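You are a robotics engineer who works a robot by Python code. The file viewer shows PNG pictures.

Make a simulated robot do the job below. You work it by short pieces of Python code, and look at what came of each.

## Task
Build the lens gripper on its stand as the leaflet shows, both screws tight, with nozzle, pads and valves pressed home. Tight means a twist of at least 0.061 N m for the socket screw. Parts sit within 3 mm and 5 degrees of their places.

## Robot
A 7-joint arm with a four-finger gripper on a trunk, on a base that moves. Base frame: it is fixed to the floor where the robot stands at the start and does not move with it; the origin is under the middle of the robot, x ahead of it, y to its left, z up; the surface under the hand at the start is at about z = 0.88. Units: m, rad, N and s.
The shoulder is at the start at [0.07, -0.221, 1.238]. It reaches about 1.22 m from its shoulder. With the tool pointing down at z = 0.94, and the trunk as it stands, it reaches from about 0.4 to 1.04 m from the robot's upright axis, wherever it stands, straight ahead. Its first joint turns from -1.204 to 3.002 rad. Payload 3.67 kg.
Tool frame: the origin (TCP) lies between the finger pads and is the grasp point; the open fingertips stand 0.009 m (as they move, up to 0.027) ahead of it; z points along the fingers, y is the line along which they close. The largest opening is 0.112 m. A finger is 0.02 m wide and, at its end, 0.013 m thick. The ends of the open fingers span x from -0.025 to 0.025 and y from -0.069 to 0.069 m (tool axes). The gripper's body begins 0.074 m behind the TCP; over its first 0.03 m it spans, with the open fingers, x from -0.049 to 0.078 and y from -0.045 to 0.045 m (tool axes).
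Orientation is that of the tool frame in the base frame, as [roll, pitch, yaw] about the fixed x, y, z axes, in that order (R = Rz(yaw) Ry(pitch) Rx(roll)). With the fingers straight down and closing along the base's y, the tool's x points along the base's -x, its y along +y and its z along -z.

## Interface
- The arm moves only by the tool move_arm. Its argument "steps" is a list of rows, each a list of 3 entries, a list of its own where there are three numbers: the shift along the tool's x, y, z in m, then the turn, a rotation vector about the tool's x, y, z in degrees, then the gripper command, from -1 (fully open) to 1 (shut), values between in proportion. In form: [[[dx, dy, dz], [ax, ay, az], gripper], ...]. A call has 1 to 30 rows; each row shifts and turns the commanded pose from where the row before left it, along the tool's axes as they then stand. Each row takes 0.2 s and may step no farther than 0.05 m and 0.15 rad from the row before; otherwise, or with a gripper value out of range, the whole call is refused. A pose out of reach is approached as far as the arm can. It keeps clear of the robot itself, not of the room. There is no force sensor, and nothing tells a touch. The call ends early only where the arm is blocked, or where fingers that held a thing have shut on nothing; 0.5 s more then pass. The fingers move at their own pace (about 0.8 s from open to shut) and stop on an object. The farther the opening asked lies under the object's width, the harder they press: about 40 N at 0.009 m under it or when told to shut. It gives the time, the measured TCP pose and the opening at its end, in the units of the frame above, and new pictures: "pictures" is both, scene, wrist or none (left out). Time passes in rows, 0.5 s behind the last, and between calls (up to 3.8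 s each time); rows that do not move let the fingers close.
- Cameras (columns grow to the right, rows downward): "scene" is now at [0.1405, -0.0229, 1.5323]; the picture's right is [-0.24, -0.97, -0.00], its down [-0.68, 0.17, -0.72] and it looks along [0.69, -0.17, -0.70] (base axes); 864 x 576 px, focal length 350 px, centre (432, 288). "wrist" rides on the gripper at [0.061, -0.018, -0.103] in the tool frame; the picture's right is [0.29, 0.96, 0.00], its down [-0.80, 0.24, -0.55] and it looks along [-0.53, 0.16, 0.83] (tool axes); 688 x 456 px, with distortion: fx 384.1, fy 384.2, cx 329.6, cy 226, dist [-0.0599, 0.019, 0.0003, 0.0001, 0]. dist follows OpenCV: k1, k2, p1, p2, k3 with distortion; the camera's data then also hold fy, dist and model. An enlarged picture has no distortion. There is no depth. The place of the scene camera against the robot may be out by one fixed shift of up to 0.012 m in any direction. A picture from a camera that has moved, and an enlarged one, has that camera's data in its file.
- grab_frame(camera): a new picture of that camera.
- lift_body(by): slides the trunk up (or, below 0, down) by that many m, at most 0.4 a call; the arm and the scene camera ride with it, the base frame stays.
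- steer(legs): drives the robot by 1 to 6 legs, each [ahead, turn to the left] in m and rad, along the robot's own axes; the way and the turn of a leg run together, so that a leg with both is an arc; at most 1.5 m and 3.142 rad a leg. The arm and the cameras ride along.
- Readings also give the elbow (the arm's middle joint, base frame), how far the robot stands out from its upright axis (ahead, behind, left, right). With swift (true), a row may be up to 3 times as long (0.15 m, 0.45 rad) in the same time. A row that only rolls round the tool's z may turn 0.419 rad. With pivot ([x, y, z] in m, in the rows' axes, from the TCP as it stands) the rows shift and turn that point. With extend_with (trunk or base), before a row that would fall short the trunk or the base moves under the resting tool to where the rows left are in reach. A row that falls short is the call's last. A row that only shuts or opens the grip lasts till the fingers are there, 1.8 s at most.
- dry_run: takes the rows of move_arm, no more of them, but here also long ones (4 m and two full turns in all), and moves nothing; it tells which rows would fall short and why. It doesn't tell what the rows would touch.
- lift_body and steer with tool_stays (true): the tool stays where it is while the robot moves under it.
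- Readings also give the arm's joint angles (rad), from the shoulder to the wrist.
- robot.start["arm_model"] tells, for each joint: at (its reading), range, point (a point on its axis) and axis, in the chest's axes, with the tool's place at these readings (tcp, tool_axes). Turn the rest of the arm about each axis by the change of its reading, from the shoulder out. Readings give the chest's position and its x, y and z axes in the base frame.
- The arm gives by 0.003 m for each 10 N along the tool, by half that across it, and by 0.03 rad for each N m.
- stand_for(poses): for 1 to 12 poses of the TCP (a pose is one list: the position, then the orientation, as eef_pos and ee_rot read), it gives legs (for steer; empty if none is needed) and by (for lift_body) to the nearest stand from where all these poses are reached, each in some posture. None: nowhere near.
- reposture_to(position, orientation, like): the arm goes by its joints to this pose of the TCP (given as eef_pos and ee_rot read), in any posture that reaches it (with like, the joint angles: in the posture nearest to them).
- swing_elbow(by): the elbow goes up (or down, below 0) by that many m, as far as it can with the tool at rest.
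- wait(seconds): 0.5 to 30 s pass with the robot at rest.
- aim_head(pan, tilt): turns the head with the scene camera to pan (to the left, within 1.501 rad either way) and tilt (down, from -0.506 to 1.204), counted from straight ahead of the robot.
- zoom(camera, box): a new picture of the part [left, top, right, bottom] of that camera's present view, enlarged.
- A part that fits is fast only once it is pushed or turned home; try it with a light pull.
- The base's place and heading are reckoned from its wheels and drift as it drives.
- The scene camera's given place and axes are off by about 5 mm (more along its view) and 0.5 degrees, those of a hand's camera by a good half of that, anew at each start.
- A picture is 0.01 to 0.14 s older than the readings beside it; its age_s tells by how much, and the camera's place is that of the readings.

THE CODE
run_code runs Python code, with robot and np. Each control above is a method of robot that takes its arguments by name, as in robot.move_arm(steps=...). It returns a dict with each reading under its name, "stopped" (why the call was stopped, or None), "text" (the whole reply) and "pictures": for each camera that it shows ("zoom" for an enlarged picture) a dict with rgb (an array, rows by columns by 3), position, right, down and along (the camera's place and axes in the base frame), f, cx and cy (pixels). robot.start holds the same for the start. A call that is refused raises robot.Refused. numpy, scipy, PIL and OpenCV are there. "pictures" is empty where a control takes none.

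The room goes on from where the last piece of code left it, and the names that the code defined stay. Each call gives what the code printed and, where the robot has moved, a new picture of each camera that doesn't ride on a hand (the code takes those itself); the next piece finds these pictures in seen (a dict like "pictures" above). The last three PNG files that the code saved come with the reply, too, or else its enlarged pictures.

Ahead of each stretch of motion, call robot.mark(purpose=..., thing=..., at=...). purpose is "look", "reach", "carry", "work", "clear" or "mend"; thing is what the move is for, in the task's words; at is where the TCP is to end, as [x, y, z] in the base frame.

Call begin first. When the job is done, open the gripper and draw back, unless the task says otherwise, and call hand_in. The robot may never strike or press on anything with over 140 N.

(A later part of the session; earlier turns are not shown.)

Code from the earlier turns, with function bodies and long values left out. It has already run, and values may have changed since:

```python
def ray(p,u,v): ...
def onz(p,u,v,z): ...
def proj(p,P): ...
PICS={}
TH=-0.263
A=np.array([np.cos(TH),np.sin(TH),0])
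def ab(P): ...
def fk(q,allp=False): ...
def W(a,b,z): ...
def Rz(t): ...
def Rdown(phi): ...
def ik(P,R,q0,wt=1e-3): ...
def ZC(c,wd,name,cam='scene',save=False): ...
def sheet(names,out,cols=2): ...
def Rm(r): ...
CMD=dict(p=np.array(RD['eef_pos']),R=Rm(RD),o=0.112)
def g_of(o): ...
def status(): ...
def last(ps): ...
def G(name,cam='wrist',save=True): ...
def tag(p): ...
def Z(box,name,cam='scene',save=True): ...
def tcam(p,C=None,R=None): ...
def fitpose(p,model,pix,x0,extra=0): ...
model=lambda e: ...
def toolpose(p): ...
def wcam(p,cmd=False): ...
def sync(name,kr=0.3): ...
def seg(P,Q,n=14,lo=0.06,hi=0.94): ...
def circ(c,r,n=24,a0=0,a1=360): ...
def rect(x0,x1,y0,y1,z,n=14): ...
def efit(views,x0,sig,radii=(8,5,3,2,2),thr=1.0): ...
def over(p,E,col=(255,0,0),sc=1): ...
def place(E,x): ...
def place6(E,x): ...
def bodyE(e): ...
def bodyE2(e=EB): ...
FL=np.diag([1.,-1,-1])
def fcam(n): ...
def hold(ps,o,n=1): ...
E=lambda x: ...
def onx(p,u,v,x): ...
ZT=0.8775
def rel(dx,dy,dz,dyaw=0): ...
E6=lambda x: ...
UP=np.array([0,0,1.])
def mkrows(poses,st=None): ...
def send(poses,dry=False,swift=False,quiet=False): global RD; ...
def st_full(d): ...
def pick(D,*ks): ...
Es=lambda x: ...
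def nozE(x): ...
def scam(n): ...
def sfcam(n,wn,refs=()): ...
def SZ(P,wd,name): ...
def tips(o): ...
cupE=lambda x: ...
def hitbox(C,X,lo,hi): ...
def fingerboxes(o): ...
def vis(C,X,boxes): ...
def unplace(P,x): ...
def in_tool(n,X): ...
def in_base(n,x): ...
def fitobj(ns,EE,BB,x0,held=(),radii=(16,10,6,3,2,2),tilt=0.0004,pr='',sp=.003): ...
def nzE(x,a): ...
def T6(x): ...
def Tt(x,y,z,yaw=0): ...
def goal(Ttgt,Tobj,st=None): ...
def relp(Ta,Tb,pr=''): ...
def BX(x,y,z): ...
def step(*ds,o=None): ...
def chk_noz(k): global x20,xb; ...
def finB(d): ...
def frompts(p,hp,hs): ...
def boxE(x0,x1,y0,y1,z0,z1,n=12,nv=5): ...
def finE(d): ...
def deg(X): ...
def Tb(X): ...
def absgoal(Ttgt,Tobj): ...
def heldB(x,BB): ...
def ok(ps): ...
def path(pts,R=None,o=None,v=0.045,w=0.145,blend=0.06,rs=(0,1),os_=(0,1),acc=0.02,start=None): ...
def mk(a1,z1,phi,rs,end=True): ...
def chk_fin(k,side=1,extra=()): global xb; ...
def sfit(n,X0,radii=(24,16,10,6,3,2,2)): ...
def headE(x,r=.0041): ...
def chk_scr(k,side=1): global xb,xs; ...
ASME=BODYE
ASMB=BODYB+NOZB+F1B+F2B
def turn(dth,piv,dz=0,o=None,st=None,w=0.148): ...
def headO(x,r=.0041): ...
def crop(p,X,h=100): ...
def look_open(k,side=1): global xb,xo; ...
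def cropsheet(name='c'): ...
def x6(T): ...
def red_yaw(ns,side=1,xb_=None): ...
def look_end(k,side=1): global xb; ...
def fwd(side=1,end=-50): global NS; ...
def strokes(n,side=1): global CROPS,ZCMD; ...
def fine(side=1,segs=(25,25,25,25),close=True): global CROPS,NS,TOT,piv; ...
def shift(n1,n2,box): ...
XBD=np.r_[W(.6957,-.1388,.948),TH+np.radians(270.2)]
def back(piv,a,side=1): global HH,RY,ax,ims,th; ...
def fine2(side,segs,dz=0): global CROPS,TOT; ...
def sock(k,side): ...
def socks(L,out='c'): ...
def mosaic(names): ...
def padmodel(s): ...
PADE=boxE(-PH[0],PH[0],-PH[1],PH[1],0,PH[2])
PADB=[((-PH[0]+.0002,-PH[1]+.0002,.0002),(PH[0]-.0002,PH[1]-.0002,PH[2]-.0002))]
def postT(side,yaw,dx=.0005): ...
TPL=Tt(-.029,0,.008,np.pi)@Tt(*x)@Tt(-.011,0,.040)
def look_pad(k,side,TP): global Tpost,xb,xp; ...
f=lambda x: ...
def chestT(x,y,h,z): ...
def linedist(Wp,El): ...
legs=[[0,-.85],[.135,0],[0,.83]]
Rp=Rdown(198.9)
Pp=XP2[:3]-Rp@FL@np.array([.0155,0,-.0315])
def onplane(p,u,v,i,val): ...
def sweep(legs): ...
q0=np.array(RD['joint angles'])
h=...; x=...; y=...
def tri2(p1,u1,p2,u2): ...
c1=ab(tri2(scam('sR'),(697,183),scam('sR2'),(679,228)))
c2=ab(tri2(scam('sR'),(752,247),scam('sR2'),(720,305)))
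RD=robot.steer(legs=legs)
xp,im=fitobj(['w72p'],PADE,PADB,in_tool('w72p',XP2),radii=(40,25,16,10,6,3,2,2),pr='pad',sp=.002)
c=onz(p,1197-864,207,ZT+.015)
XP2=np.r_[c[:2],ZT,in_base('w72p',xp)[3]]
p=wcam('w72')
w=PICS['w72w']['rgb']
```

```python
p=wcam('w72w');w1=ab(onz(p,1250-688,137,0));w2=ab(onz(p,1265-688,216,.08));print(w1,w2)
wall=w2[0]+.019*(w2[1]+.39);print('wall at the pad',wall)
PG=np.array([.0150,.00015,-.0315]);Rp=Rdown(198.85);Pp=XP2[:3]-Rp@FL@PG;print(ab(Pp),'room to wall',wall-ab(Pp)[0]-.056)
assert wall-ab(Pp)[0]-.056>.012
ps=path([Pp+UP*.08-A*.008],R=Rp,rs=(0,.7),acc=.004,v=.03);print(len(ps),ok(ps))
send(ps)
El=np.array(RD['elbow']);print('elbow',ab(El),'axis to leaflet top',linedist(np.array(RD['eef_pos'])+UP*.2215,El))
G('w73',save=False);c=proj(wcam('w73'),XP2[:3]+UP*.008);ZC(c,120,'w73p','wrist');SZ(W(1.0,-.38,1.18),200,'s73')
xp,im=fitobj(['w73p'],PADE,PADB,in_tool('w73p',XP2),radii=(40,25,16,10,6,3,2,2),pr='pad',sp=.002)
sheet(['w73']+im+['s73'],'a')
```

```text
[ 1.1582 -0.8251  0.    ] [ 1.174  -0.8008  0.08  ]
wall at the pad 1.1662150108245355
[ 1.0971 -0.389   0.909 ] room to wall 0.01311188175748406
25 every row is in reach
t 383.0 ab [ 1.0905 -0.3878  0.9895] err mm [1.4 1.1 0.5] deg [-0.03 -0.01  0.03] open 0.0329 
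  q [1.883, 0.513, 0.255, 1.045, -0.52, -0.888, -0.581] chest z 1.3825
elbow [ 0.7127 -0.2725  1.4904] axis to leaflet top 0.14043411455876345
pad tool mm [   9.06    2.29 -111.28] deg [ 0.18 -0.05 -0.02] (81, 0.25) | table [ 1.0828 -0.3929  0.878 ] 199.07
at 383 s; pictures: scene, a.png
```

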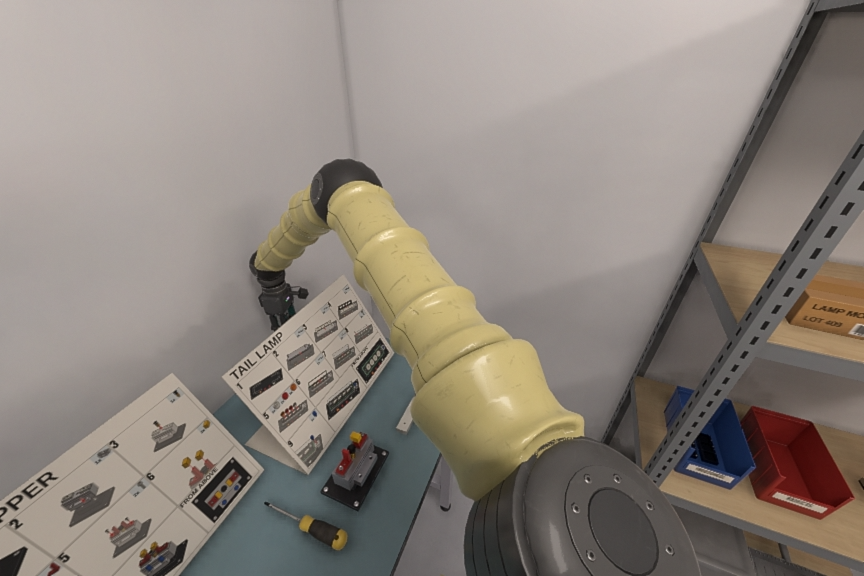

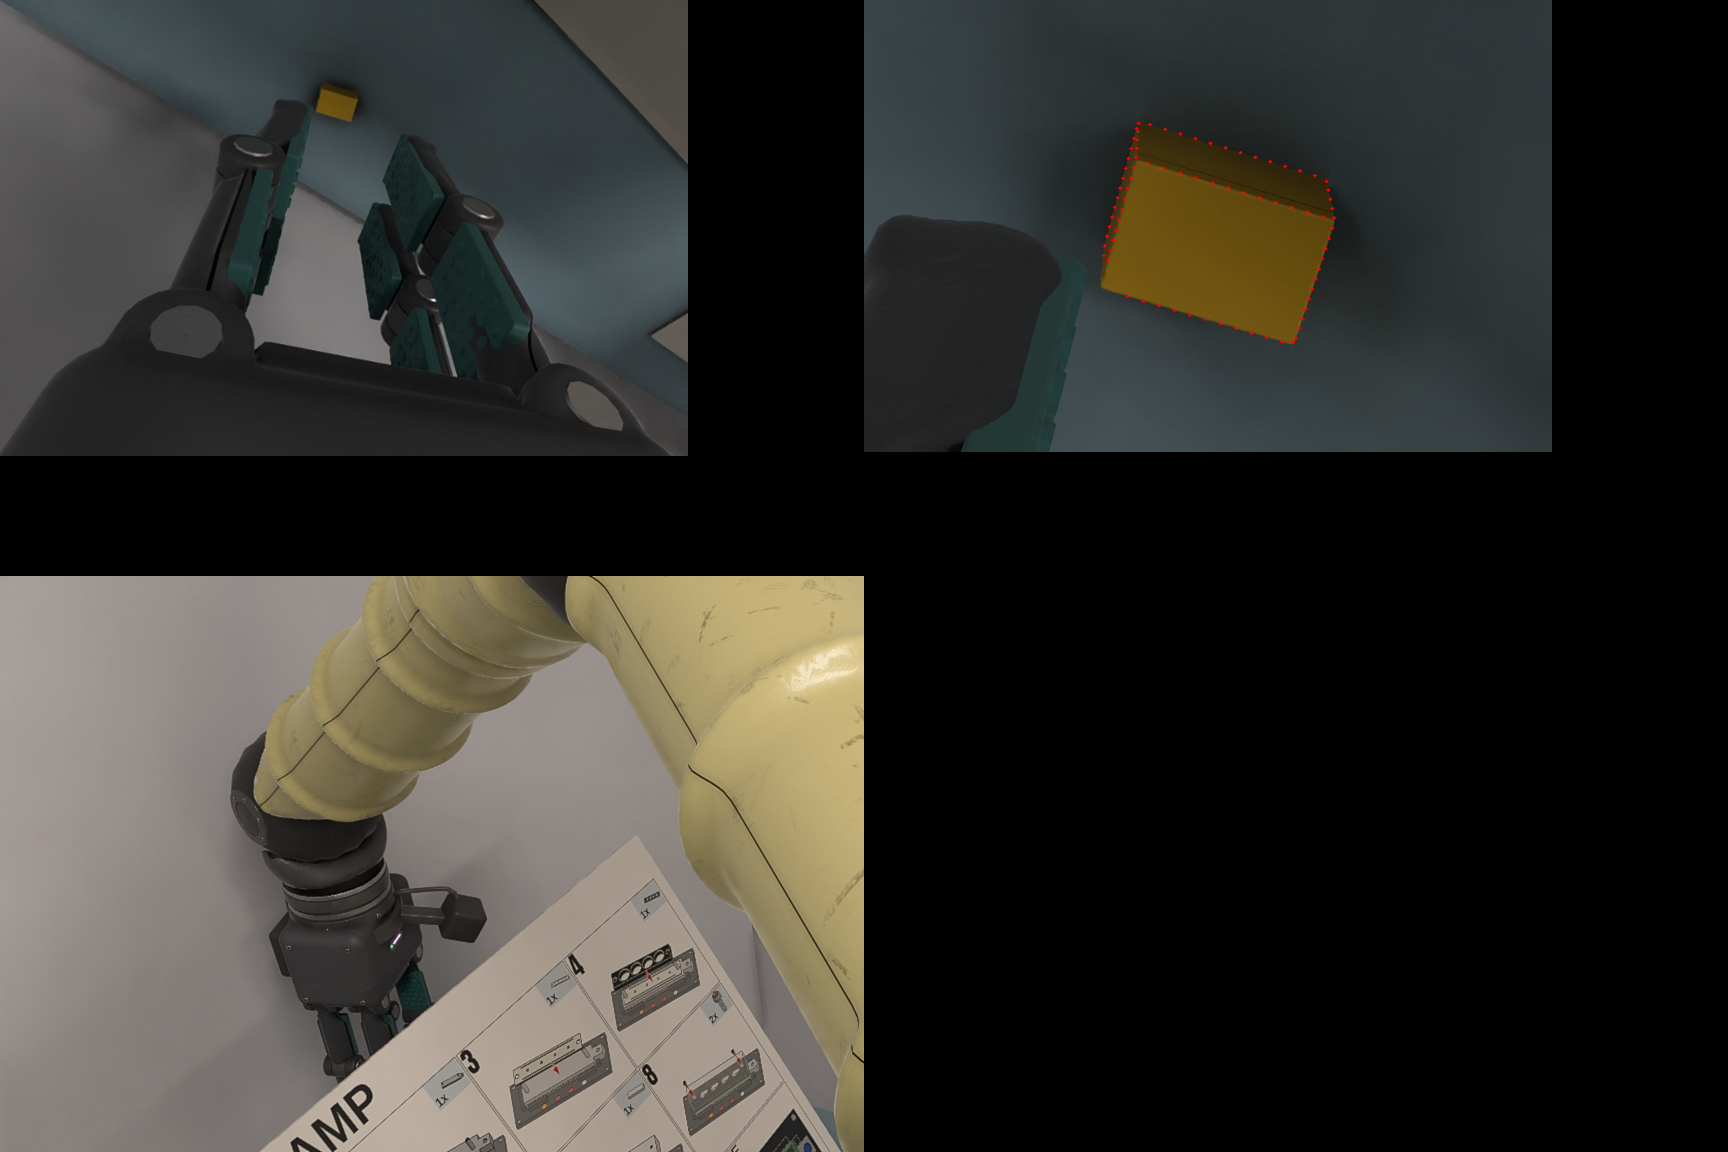

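```python
sync('w73');PG=np.array([.0145,.00015,-.0320])
P,R=goal(Tt(*xp[:3],0),Tt(*PG));print(ab(P))
send(path([P+UP*.025,P],acc=.003,v=.02))
El=np.array(RD['elbow']);print('elbow',ab(El),'axis to leaflet top',linedist(np.array(RD['eef_pos'])+UP*.2215,El))
ZC((345,150),190,'w74z','wrist')
xp,im=fitobj(['w74z'],PADE,PADB,np.r_[PG,0,0,0],radii=(25,16,10,6,3,2,2),pr='pad',sp=.002)
SZ(W(1.0,-.38,1.18),200,'s74');sheet(im+['s74'],'a')
```

```text
[ 1.0965 -0.388   0.91  ]
t 385.8 ab [ 1.0949 -0.388   0.9099] err mm [-1.5  0.  -0.1] deg [-0.02  0.    0.02] open 0.0329 
  q [1.735, 0.49, 0.286, 0.935, -0.489, -0.852, -0.613] chest z 1.3825
elbow [ 0.7326 -0.2658  1.4222] axis to leaflet top 0.08384626061512077
pad tool mm [ 14.16   1.45 -33.13] deg [0.12 0.   0.  ] (86, 0.42) | table [ 1.0819 -0.3933  0.877 ] 198.99
at 386 s; pictures: scene, a.png
```

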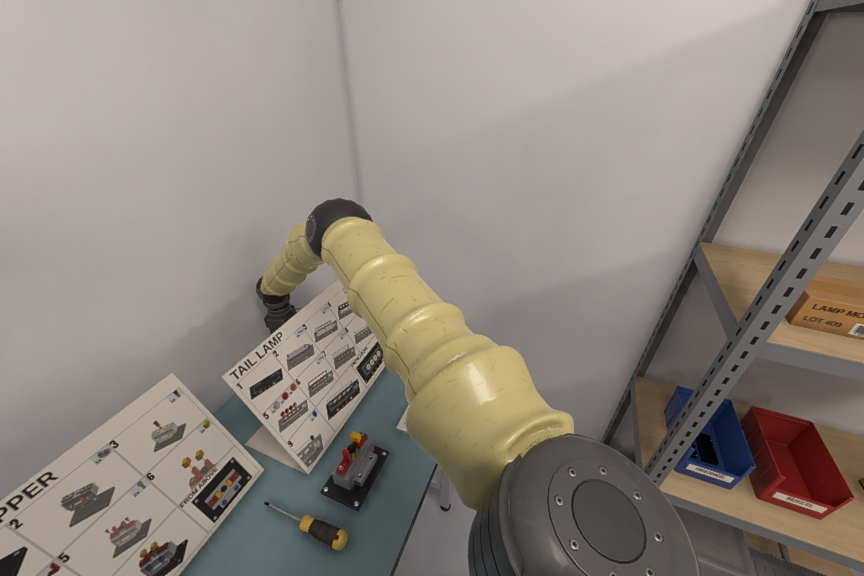

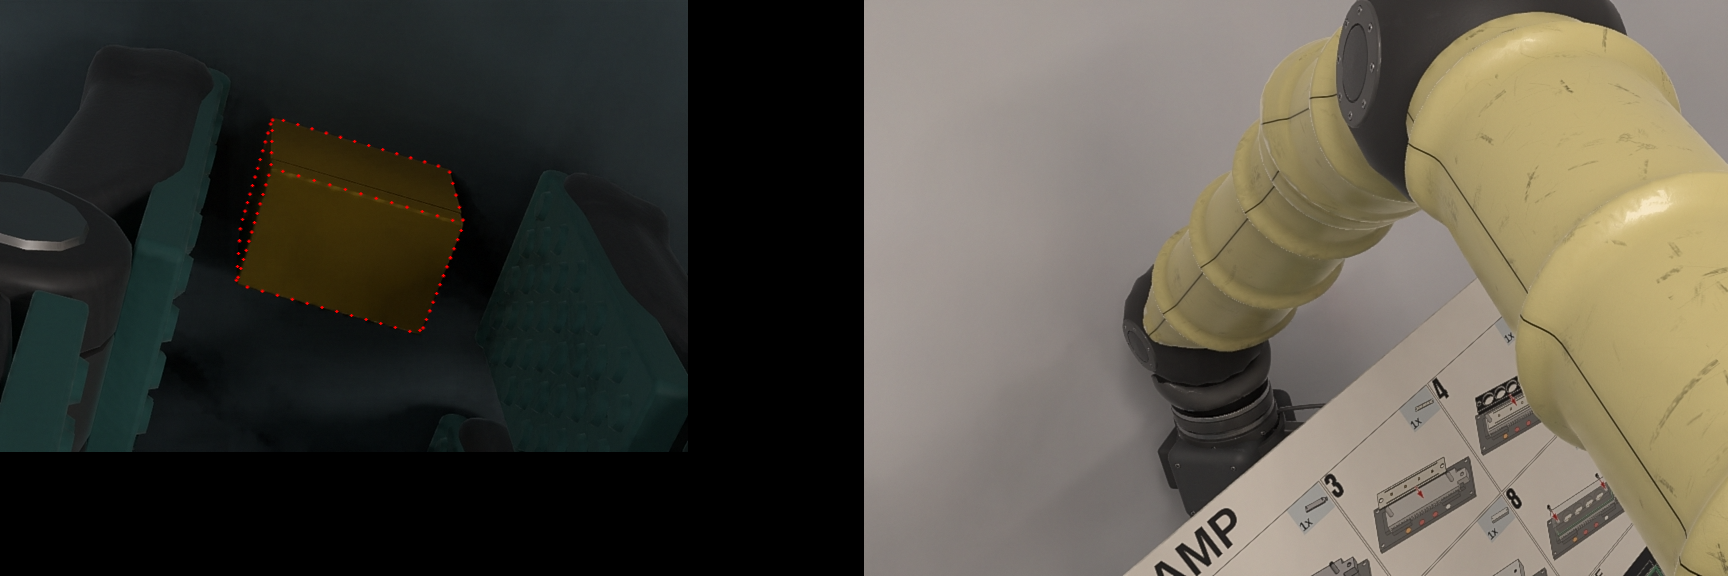

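```python
P,R=rel(0,.0011,-.0014)
send(hold([(P,R,0.)],0.,2),quiet=True)
ZC((345,150),190,'w75z','wrist')
xp,im=fitobj(['w75z'],PADE,PADB,np.r_[PG,0,0,0],radii=(25,16,10,6,3,2,2),pr='pad',sp=.002,tilt=.02);status()
def sbody(n,X0):
    p=scam(n);m=vis(unplace(p['position'],np.r_[X0[:4],0,0]),ASME[:,0],ASMB)
    x,q=efit([(p,lambda x:place(ASME[m],x))],X0[:4],[.004,.004,1e-5,.02],radii=(25,16,10,6,3,2,2));print(n,ab(x[:3]),np.degrees(x[3]-TH)%360,q);return x,over(p,place(ASME[m],x))
x1,i1=sbody('s71',XBD);x2,i2=sbody('s72',XBD)
sheet(im+[i1,i2],'a')
```

```text
pad tool mm [ 13.91  -0.38 -33.37] deg [ 0.17  0.22 -1.08] (31, 0.15) | table [ 1.0829 -0.3923  0.8759] 199.03
t 386.4 ab [ 1.0958 -0.3879  0.9087] err mm [-1.   1.1  0.1] deg [0.1  0.04 0.02] open 0.0198 
  q [1.731, 0.49, 0.29, 0.929, -0.487, -0.855, -0.616] chest z 1.3825
s71 [ 0.696  -0.1369  0.948 ] 270.5908949309357 (288, 0.25)
s72 [ 0.6969 -0.1379  0.948 ] 270.25433568301895 (300, 0.25)
at 386 s; pictures: scene, a.png
```

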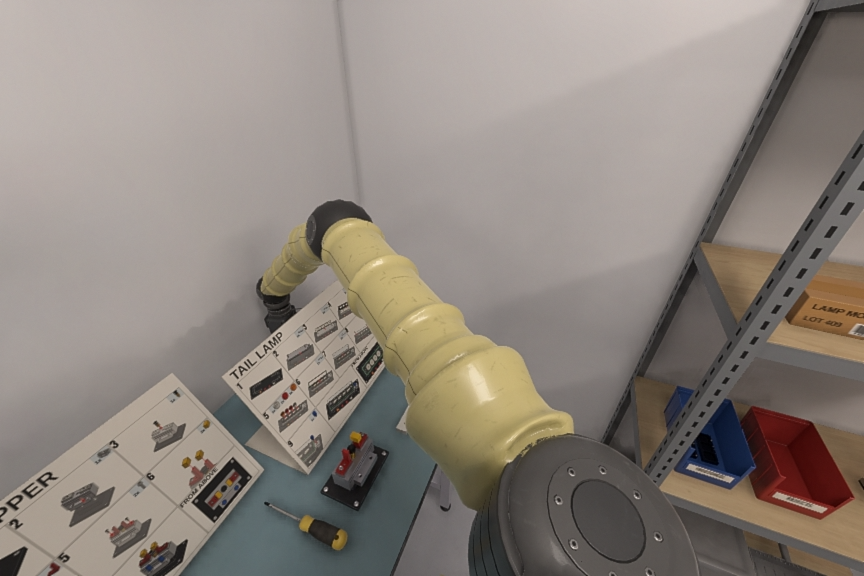

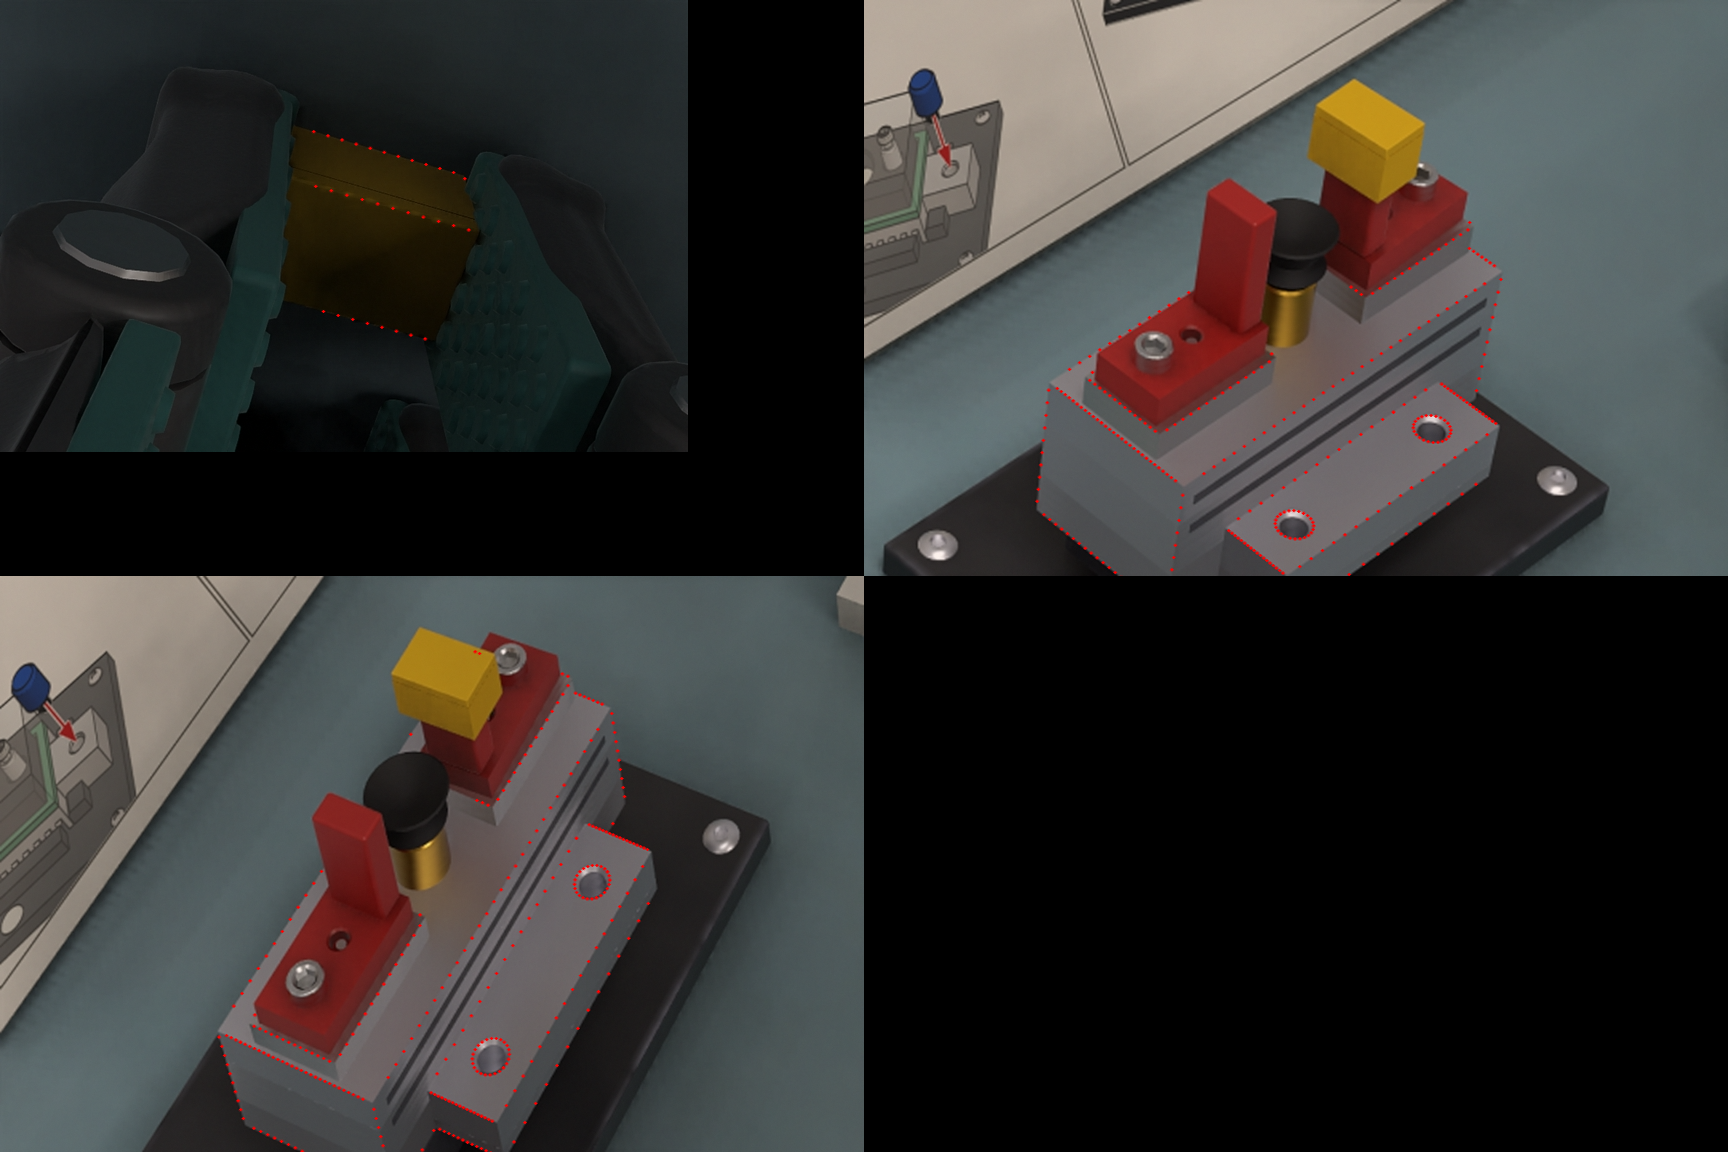

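```python
sync('w75z');XH=np.array([.0142,.00015,-.0322,np.radians(.15),0,0]);XBD[3]=TH+np.radians(270.4)
P,R=absgoal(Tb(XBD)@TPL@Tt(0,0,.018,np.pi),T6(XH));print(ab(P))
ps=path([CMD['p']+UP*.05,W(1.075,-.38,1.225),W(.84,-.215,1.225),P+UP*.07,P],R=R,rs=(.35,.9),blend=.07,acc=.005,v=.04)
print(len(ps),ok(ps));print([ab(p)[[0,2]].round(3).tolist() for p,_,_ in ps if .85<ab(p)[0]<1.06])
print(robot.dry_run(steps=mkrows(ps[1::2]+ps[-1:]))['text'])
robot.mark(purpose='carry',thing='second yellow pad',at=list(map(float,P-UP*.03)))
if len(ps)>30:
    ps=path([CMD['p']+UP*.05,W(1.075,-.38,1.225),W(.84,-.215,1.225),P+UP*.07,P],R=R,rs=(.35,.9),blend=.07,acc=.0105,v=.046);print(len(ps))
```

```text
[ 0.6956 -0.1062  1.0459]
35 every row is in reach
[[1.048, 1.219], [1.016, 1.225], [0.983, 1.225], [0.951, 1.225], [0.918, 1.225], [0.886, 1.225], [0.854, 1.22]]
every row is in reach
26
at 386 s; pictures: scene
```

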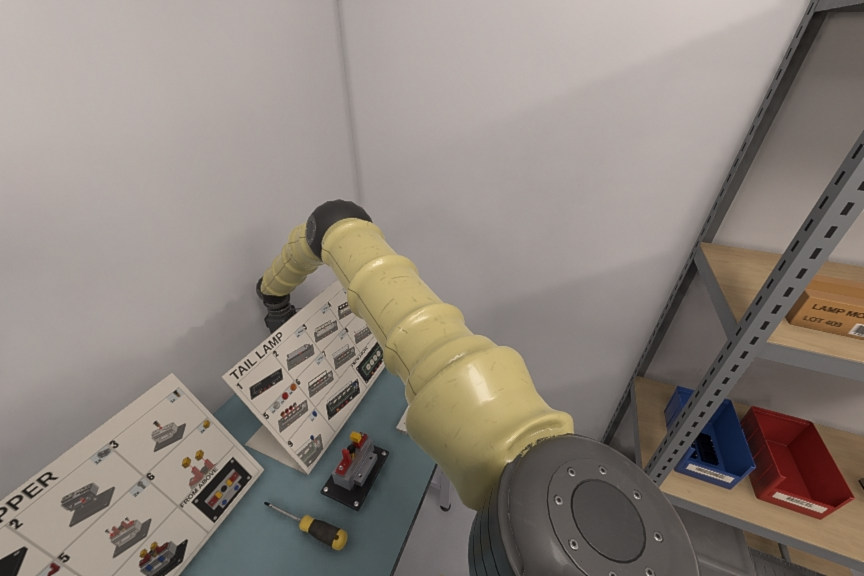

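```python
ps=path([CMD['p']+UP*.05-A*.002,W(1.075,-.38,1.225),W(.84,-.215,1.225),P+UP*.07,P],R=R,rs=(.35,.9),blend=.07,acc=.0078,v=.044);print(len(ps));assert len(ps)<=30
send(ps)
ASMB=ASMB+[((.0122,-.0105,.035),(.025,.0095,.05))]
sheet(look_pad('p76',-1,TPL),'a')
```

```text
29
t 392.6 ab [ 0.6963 -0.1077  1.0469] err mm [ 0.8 -1.5  1. ] deg [-0.17 -0.21 -0.33] open 0.0198 
  q [2.459, 0.471, -0.014, 2.419, -1.637, -0.351, -0.436] chest z 1.3837
pad tool mm [ 14.35  -0.11 -32.42] deg [ 0.02 -0.   -0.27] (31, 0.06) | table [ 0.6969 -0.1221  1.0143] 270.26
body tool mm [ 32.19  -1.32 -98.18] deg [ 0.44 -0.19  0.13] (148, 0.25) | table [ 0.6959 -0.1401  0.9485] 270.68
pad on post rel mm [ 0.46  1.09 17.97] deg [ 0.19 -0.4  -0.71]
at 393 s; pictures: scene, a.png
```

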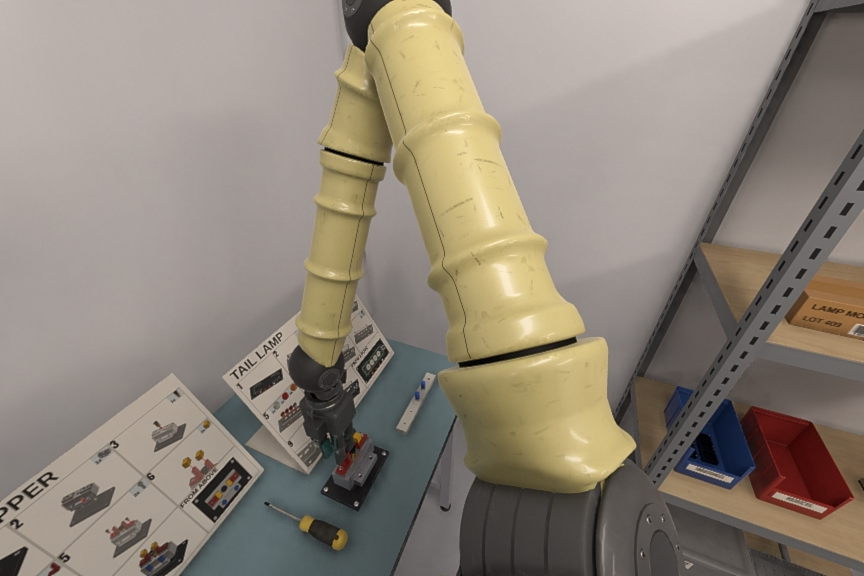

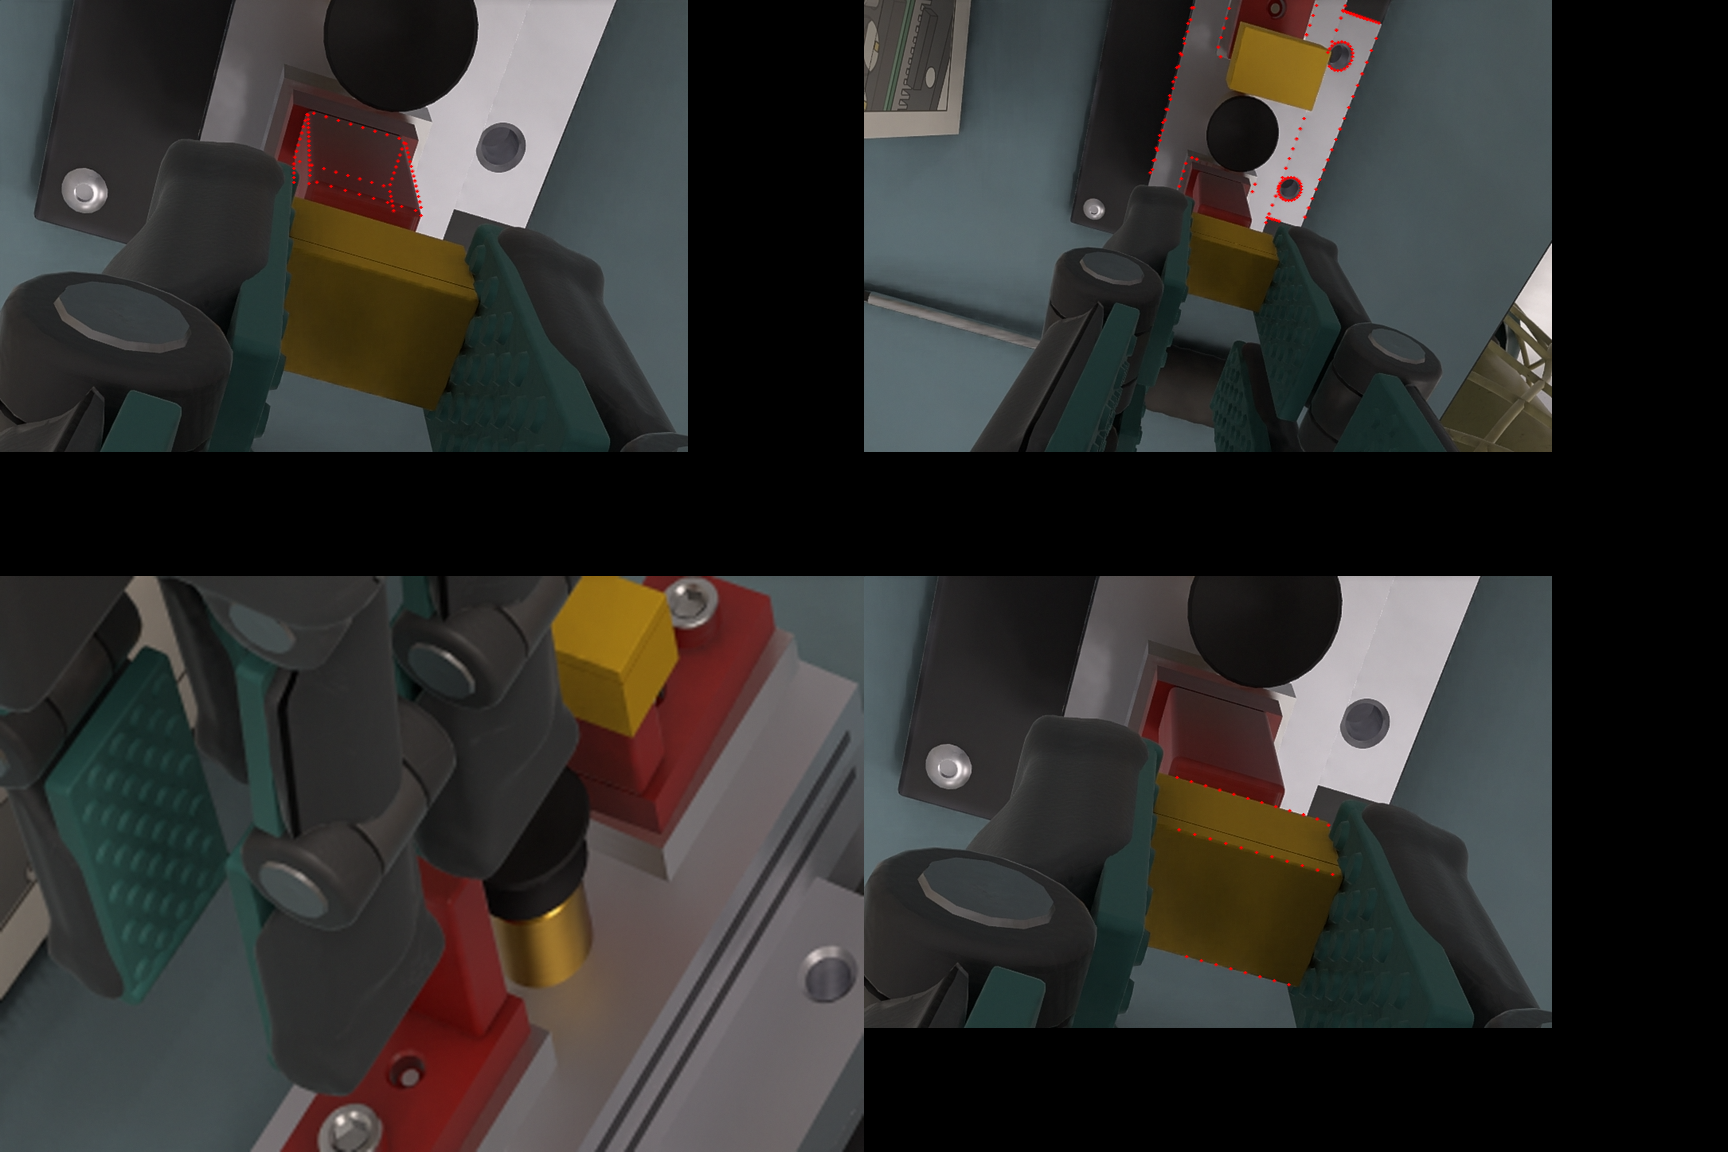

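```python
sync('p76f')
P,R=goal(Tt(*Tpost[:3,3],x6(Tpost)[3])@Tt(-.0001,.0001,.0025),Tt(*xp[:4]))
send(path([P],R=R,acc=.003))
sheet(look_pad('p77',-1,TPL),'a')
```

```text
t 393.7 ab [ 0.6934 -0.1057  1.0294] err mm [-2.2  1.4 -1.8] deg [0.04 0.02 0.19] open 0.0198 
  q [2.416, 0.478, -0.003, 2.412, -1.726, -0.354, -0.37] chest z 1.3837
pad tool mm [ 14.36  -0.07 -32.36] deg [ 0.05 -0.03 -0.22] (31, 0.03) | table [ 0.6948 -0.1209  0.9974] 271.37
body tool mm [ 34.46  -0.52 -82.03] deg [-0.57 -0.02  0.04] (116, 0.05) | table [ 0.6949 -0.141   0.9477] 270.76
pad on post rel mm [-1.7   0.17  1.91] deg [-0.01 -0.26  0.32]
at 394 s; pictures: scene, a.png
```

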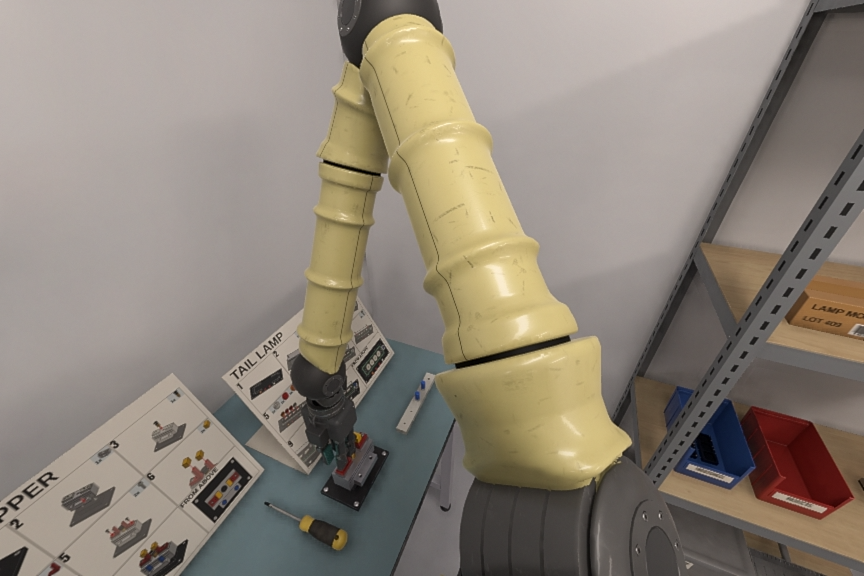

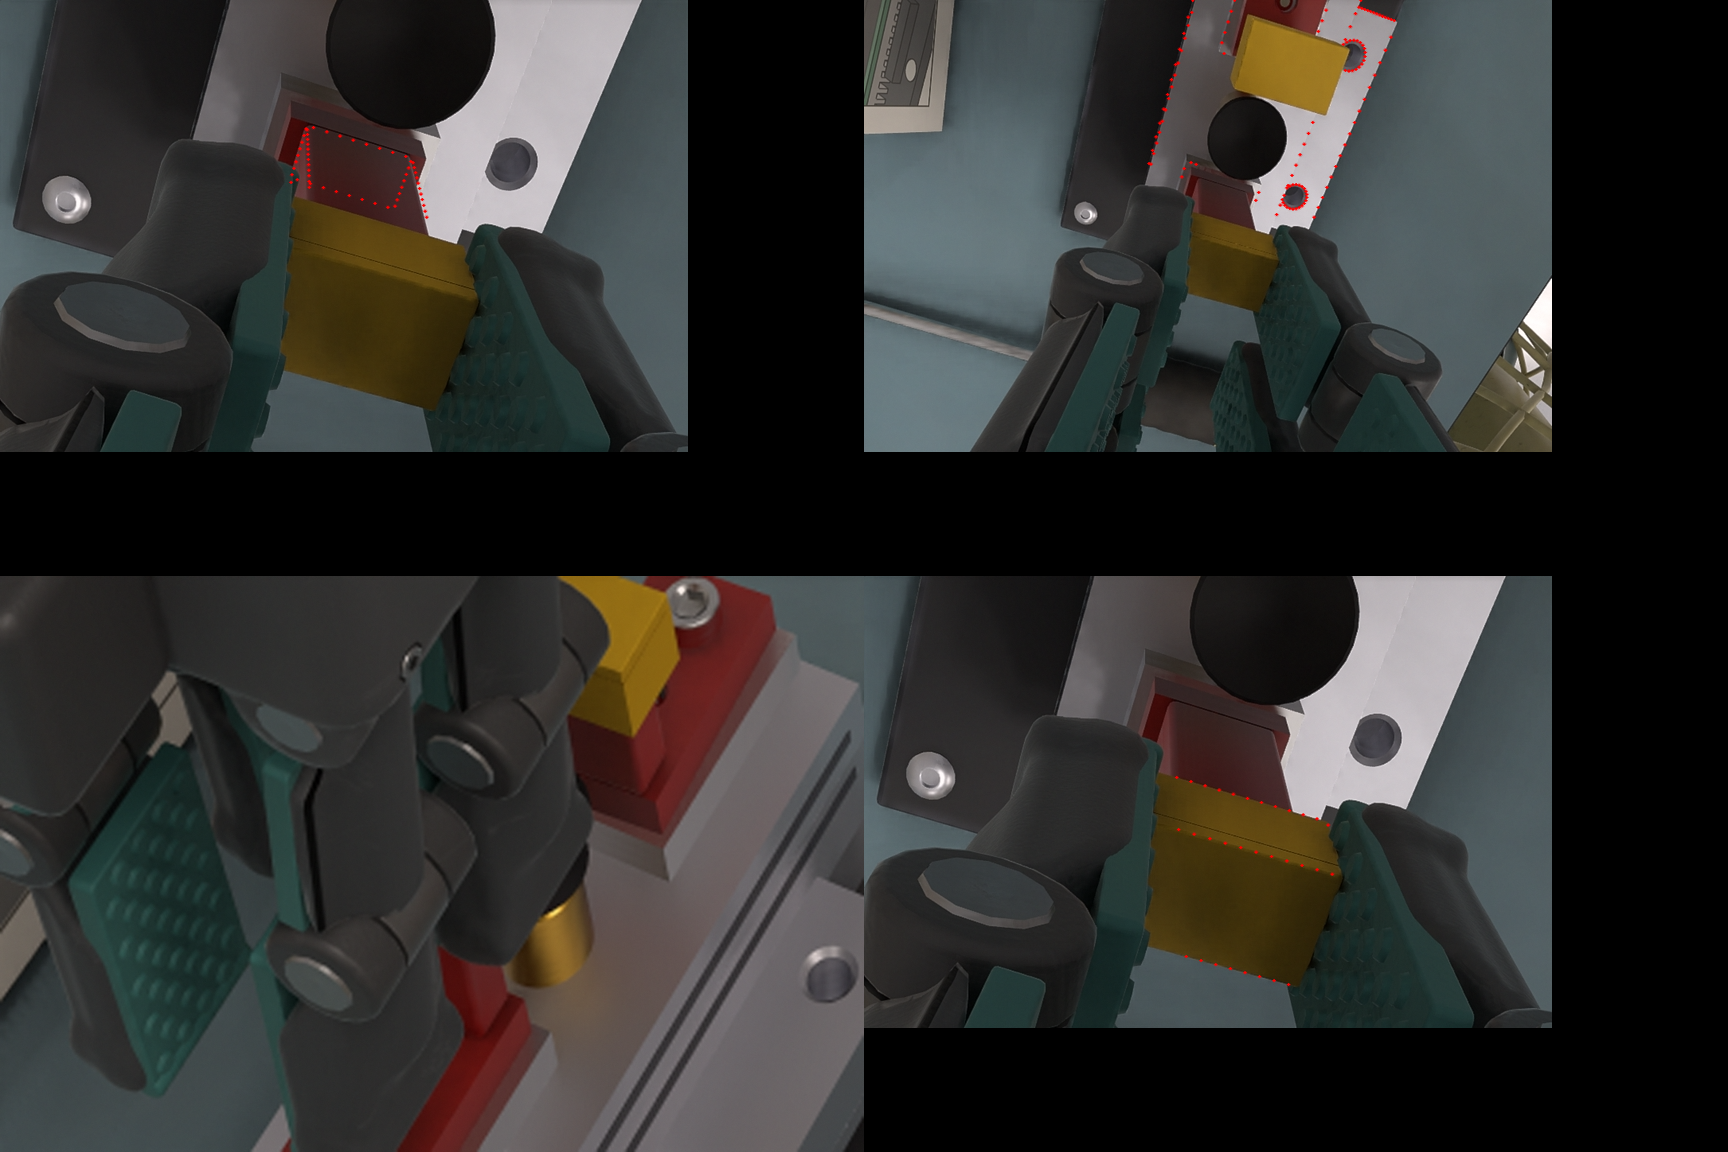

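```python
P1,R=rel(.0014,-.0001,-.0003);P2,_=rel(.0014,-.0001,-.0012);P3,_=rel(.0014,-.0001,-.003);P4,_=rel(.0014,-.0001,-.005)
send([(P1,R,0.),(P2,R,0.),(P3,R,0.),(P4,R,0.)])
sheet(look_pad('p78',-1,TPL),'a')
```

```text
t 394.7 ab [ 0.693  -0.1074  1.0258] err mm [-2.5  1.  -0.4] deg [0.16 0.03 0.19] open 0.0198 
  q [2.407, 0.487, -0.003, 2.409, -1.747, -0.356, -0.358] chest z 1.3837
pad tool mm [ 14.31  -0.11 -32.5 ] deg [ 0.04  0.   -0.25] (30, 0.03) | table [ 0.6938 -0.1221  0.9935] 271.39
body tool mm [ 32.36   0.44 -77.82] deg [-0.54 -0.02 -0.06] (126, 0.25) | table [ 0.6947 -0.1401  0.9482] 270.81
pad on post rel mm [ 0.43 -0.76 -2.4 ] deg [ 0.02 -0.19  0.28]
at 395 s; pictures: scene, a.png
```

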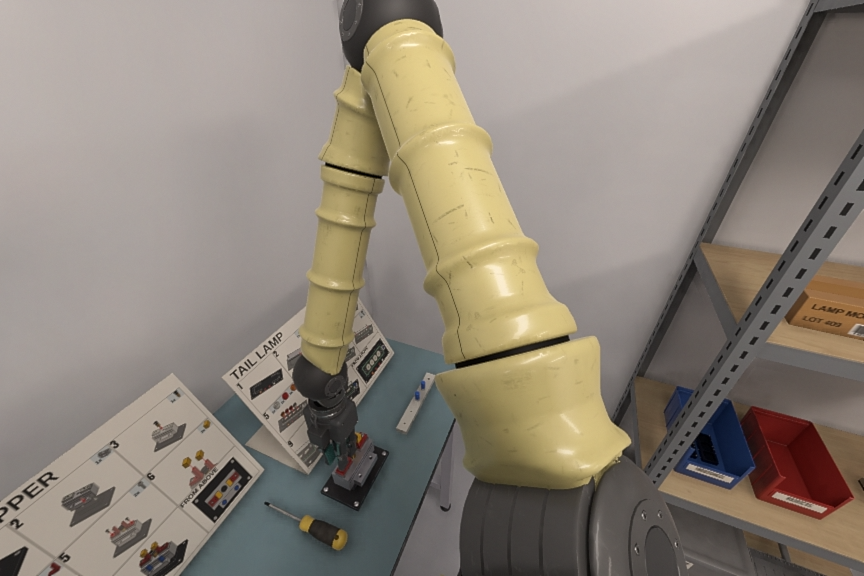

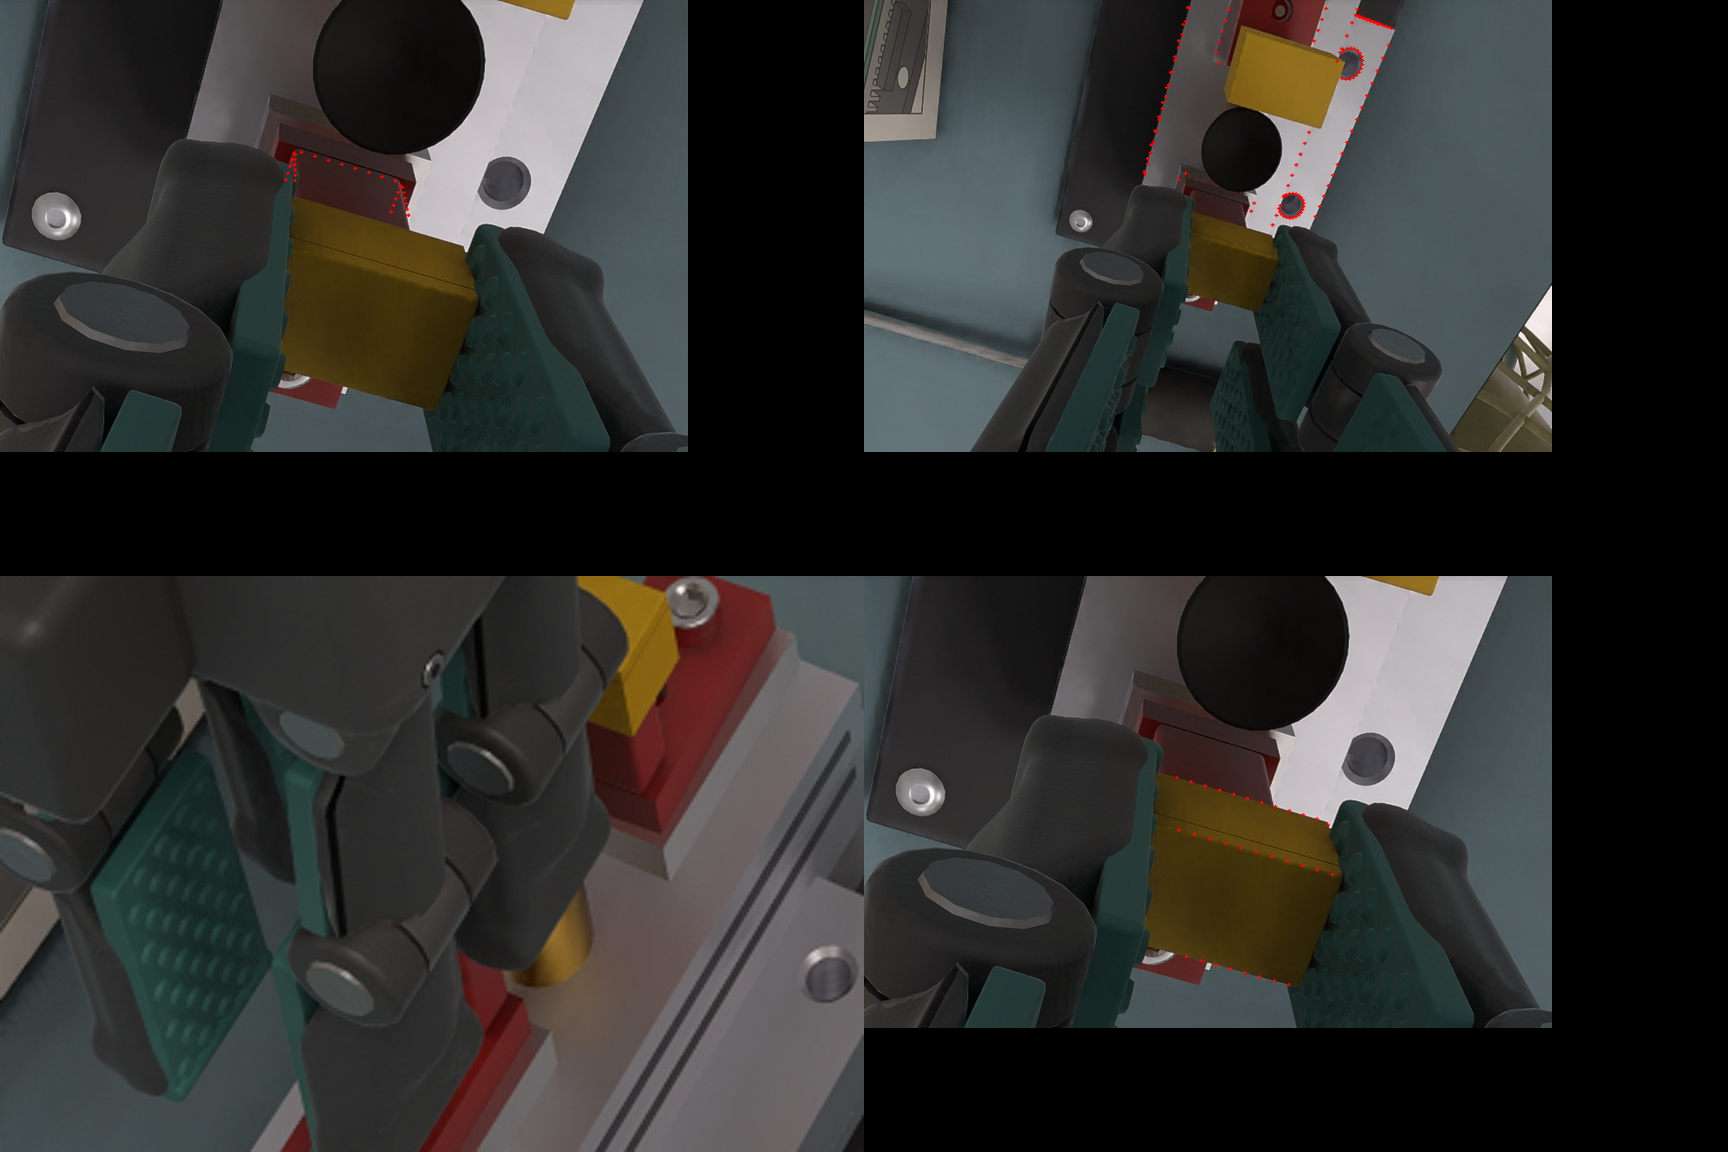

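```python
robot.mark(purpose='work',thing='second yellow pad',at=list(map(float,CMD['p']-UP*.0102)))
P0,_=rel(-.0004,.0007,0)
send([(P0-UP*d/1000,CMD['R'],0.) for d in(2,5,8,10.5,12.5,14.5)])
sheet(look_pad('p79',-1,TPL),'a')
```

```text
t 396.0 ab [ 0.6935 -0.1059  1.0152] err mm [-2.7  2.2  3.5] deg [-0.08  0.15  0.19] open 0.0198 
  q [2.375, 0.497, 0.009, 2.398, -1.794, -0.368, -0.316] chest z 1.3835
pad tool mm [ 14.15  -0.25 -33.08] deg [ 0.18  0.24 -0.99] (31, 0.22) | table [ 0.694  -0.1205  0.9823] 271.53
body tool mm [ 33.03  -0.34 -67.34] deg [-0.6  -0.    0.09] (106, 0.05) | table [ 0.6944 -0.1395  0.9481] 270.75
pad on post rel mm [ -0.49   0.   -13.51] deg [ 0.24 -1.08  0.48]
at 396 s; pictures: scene, a.png
```

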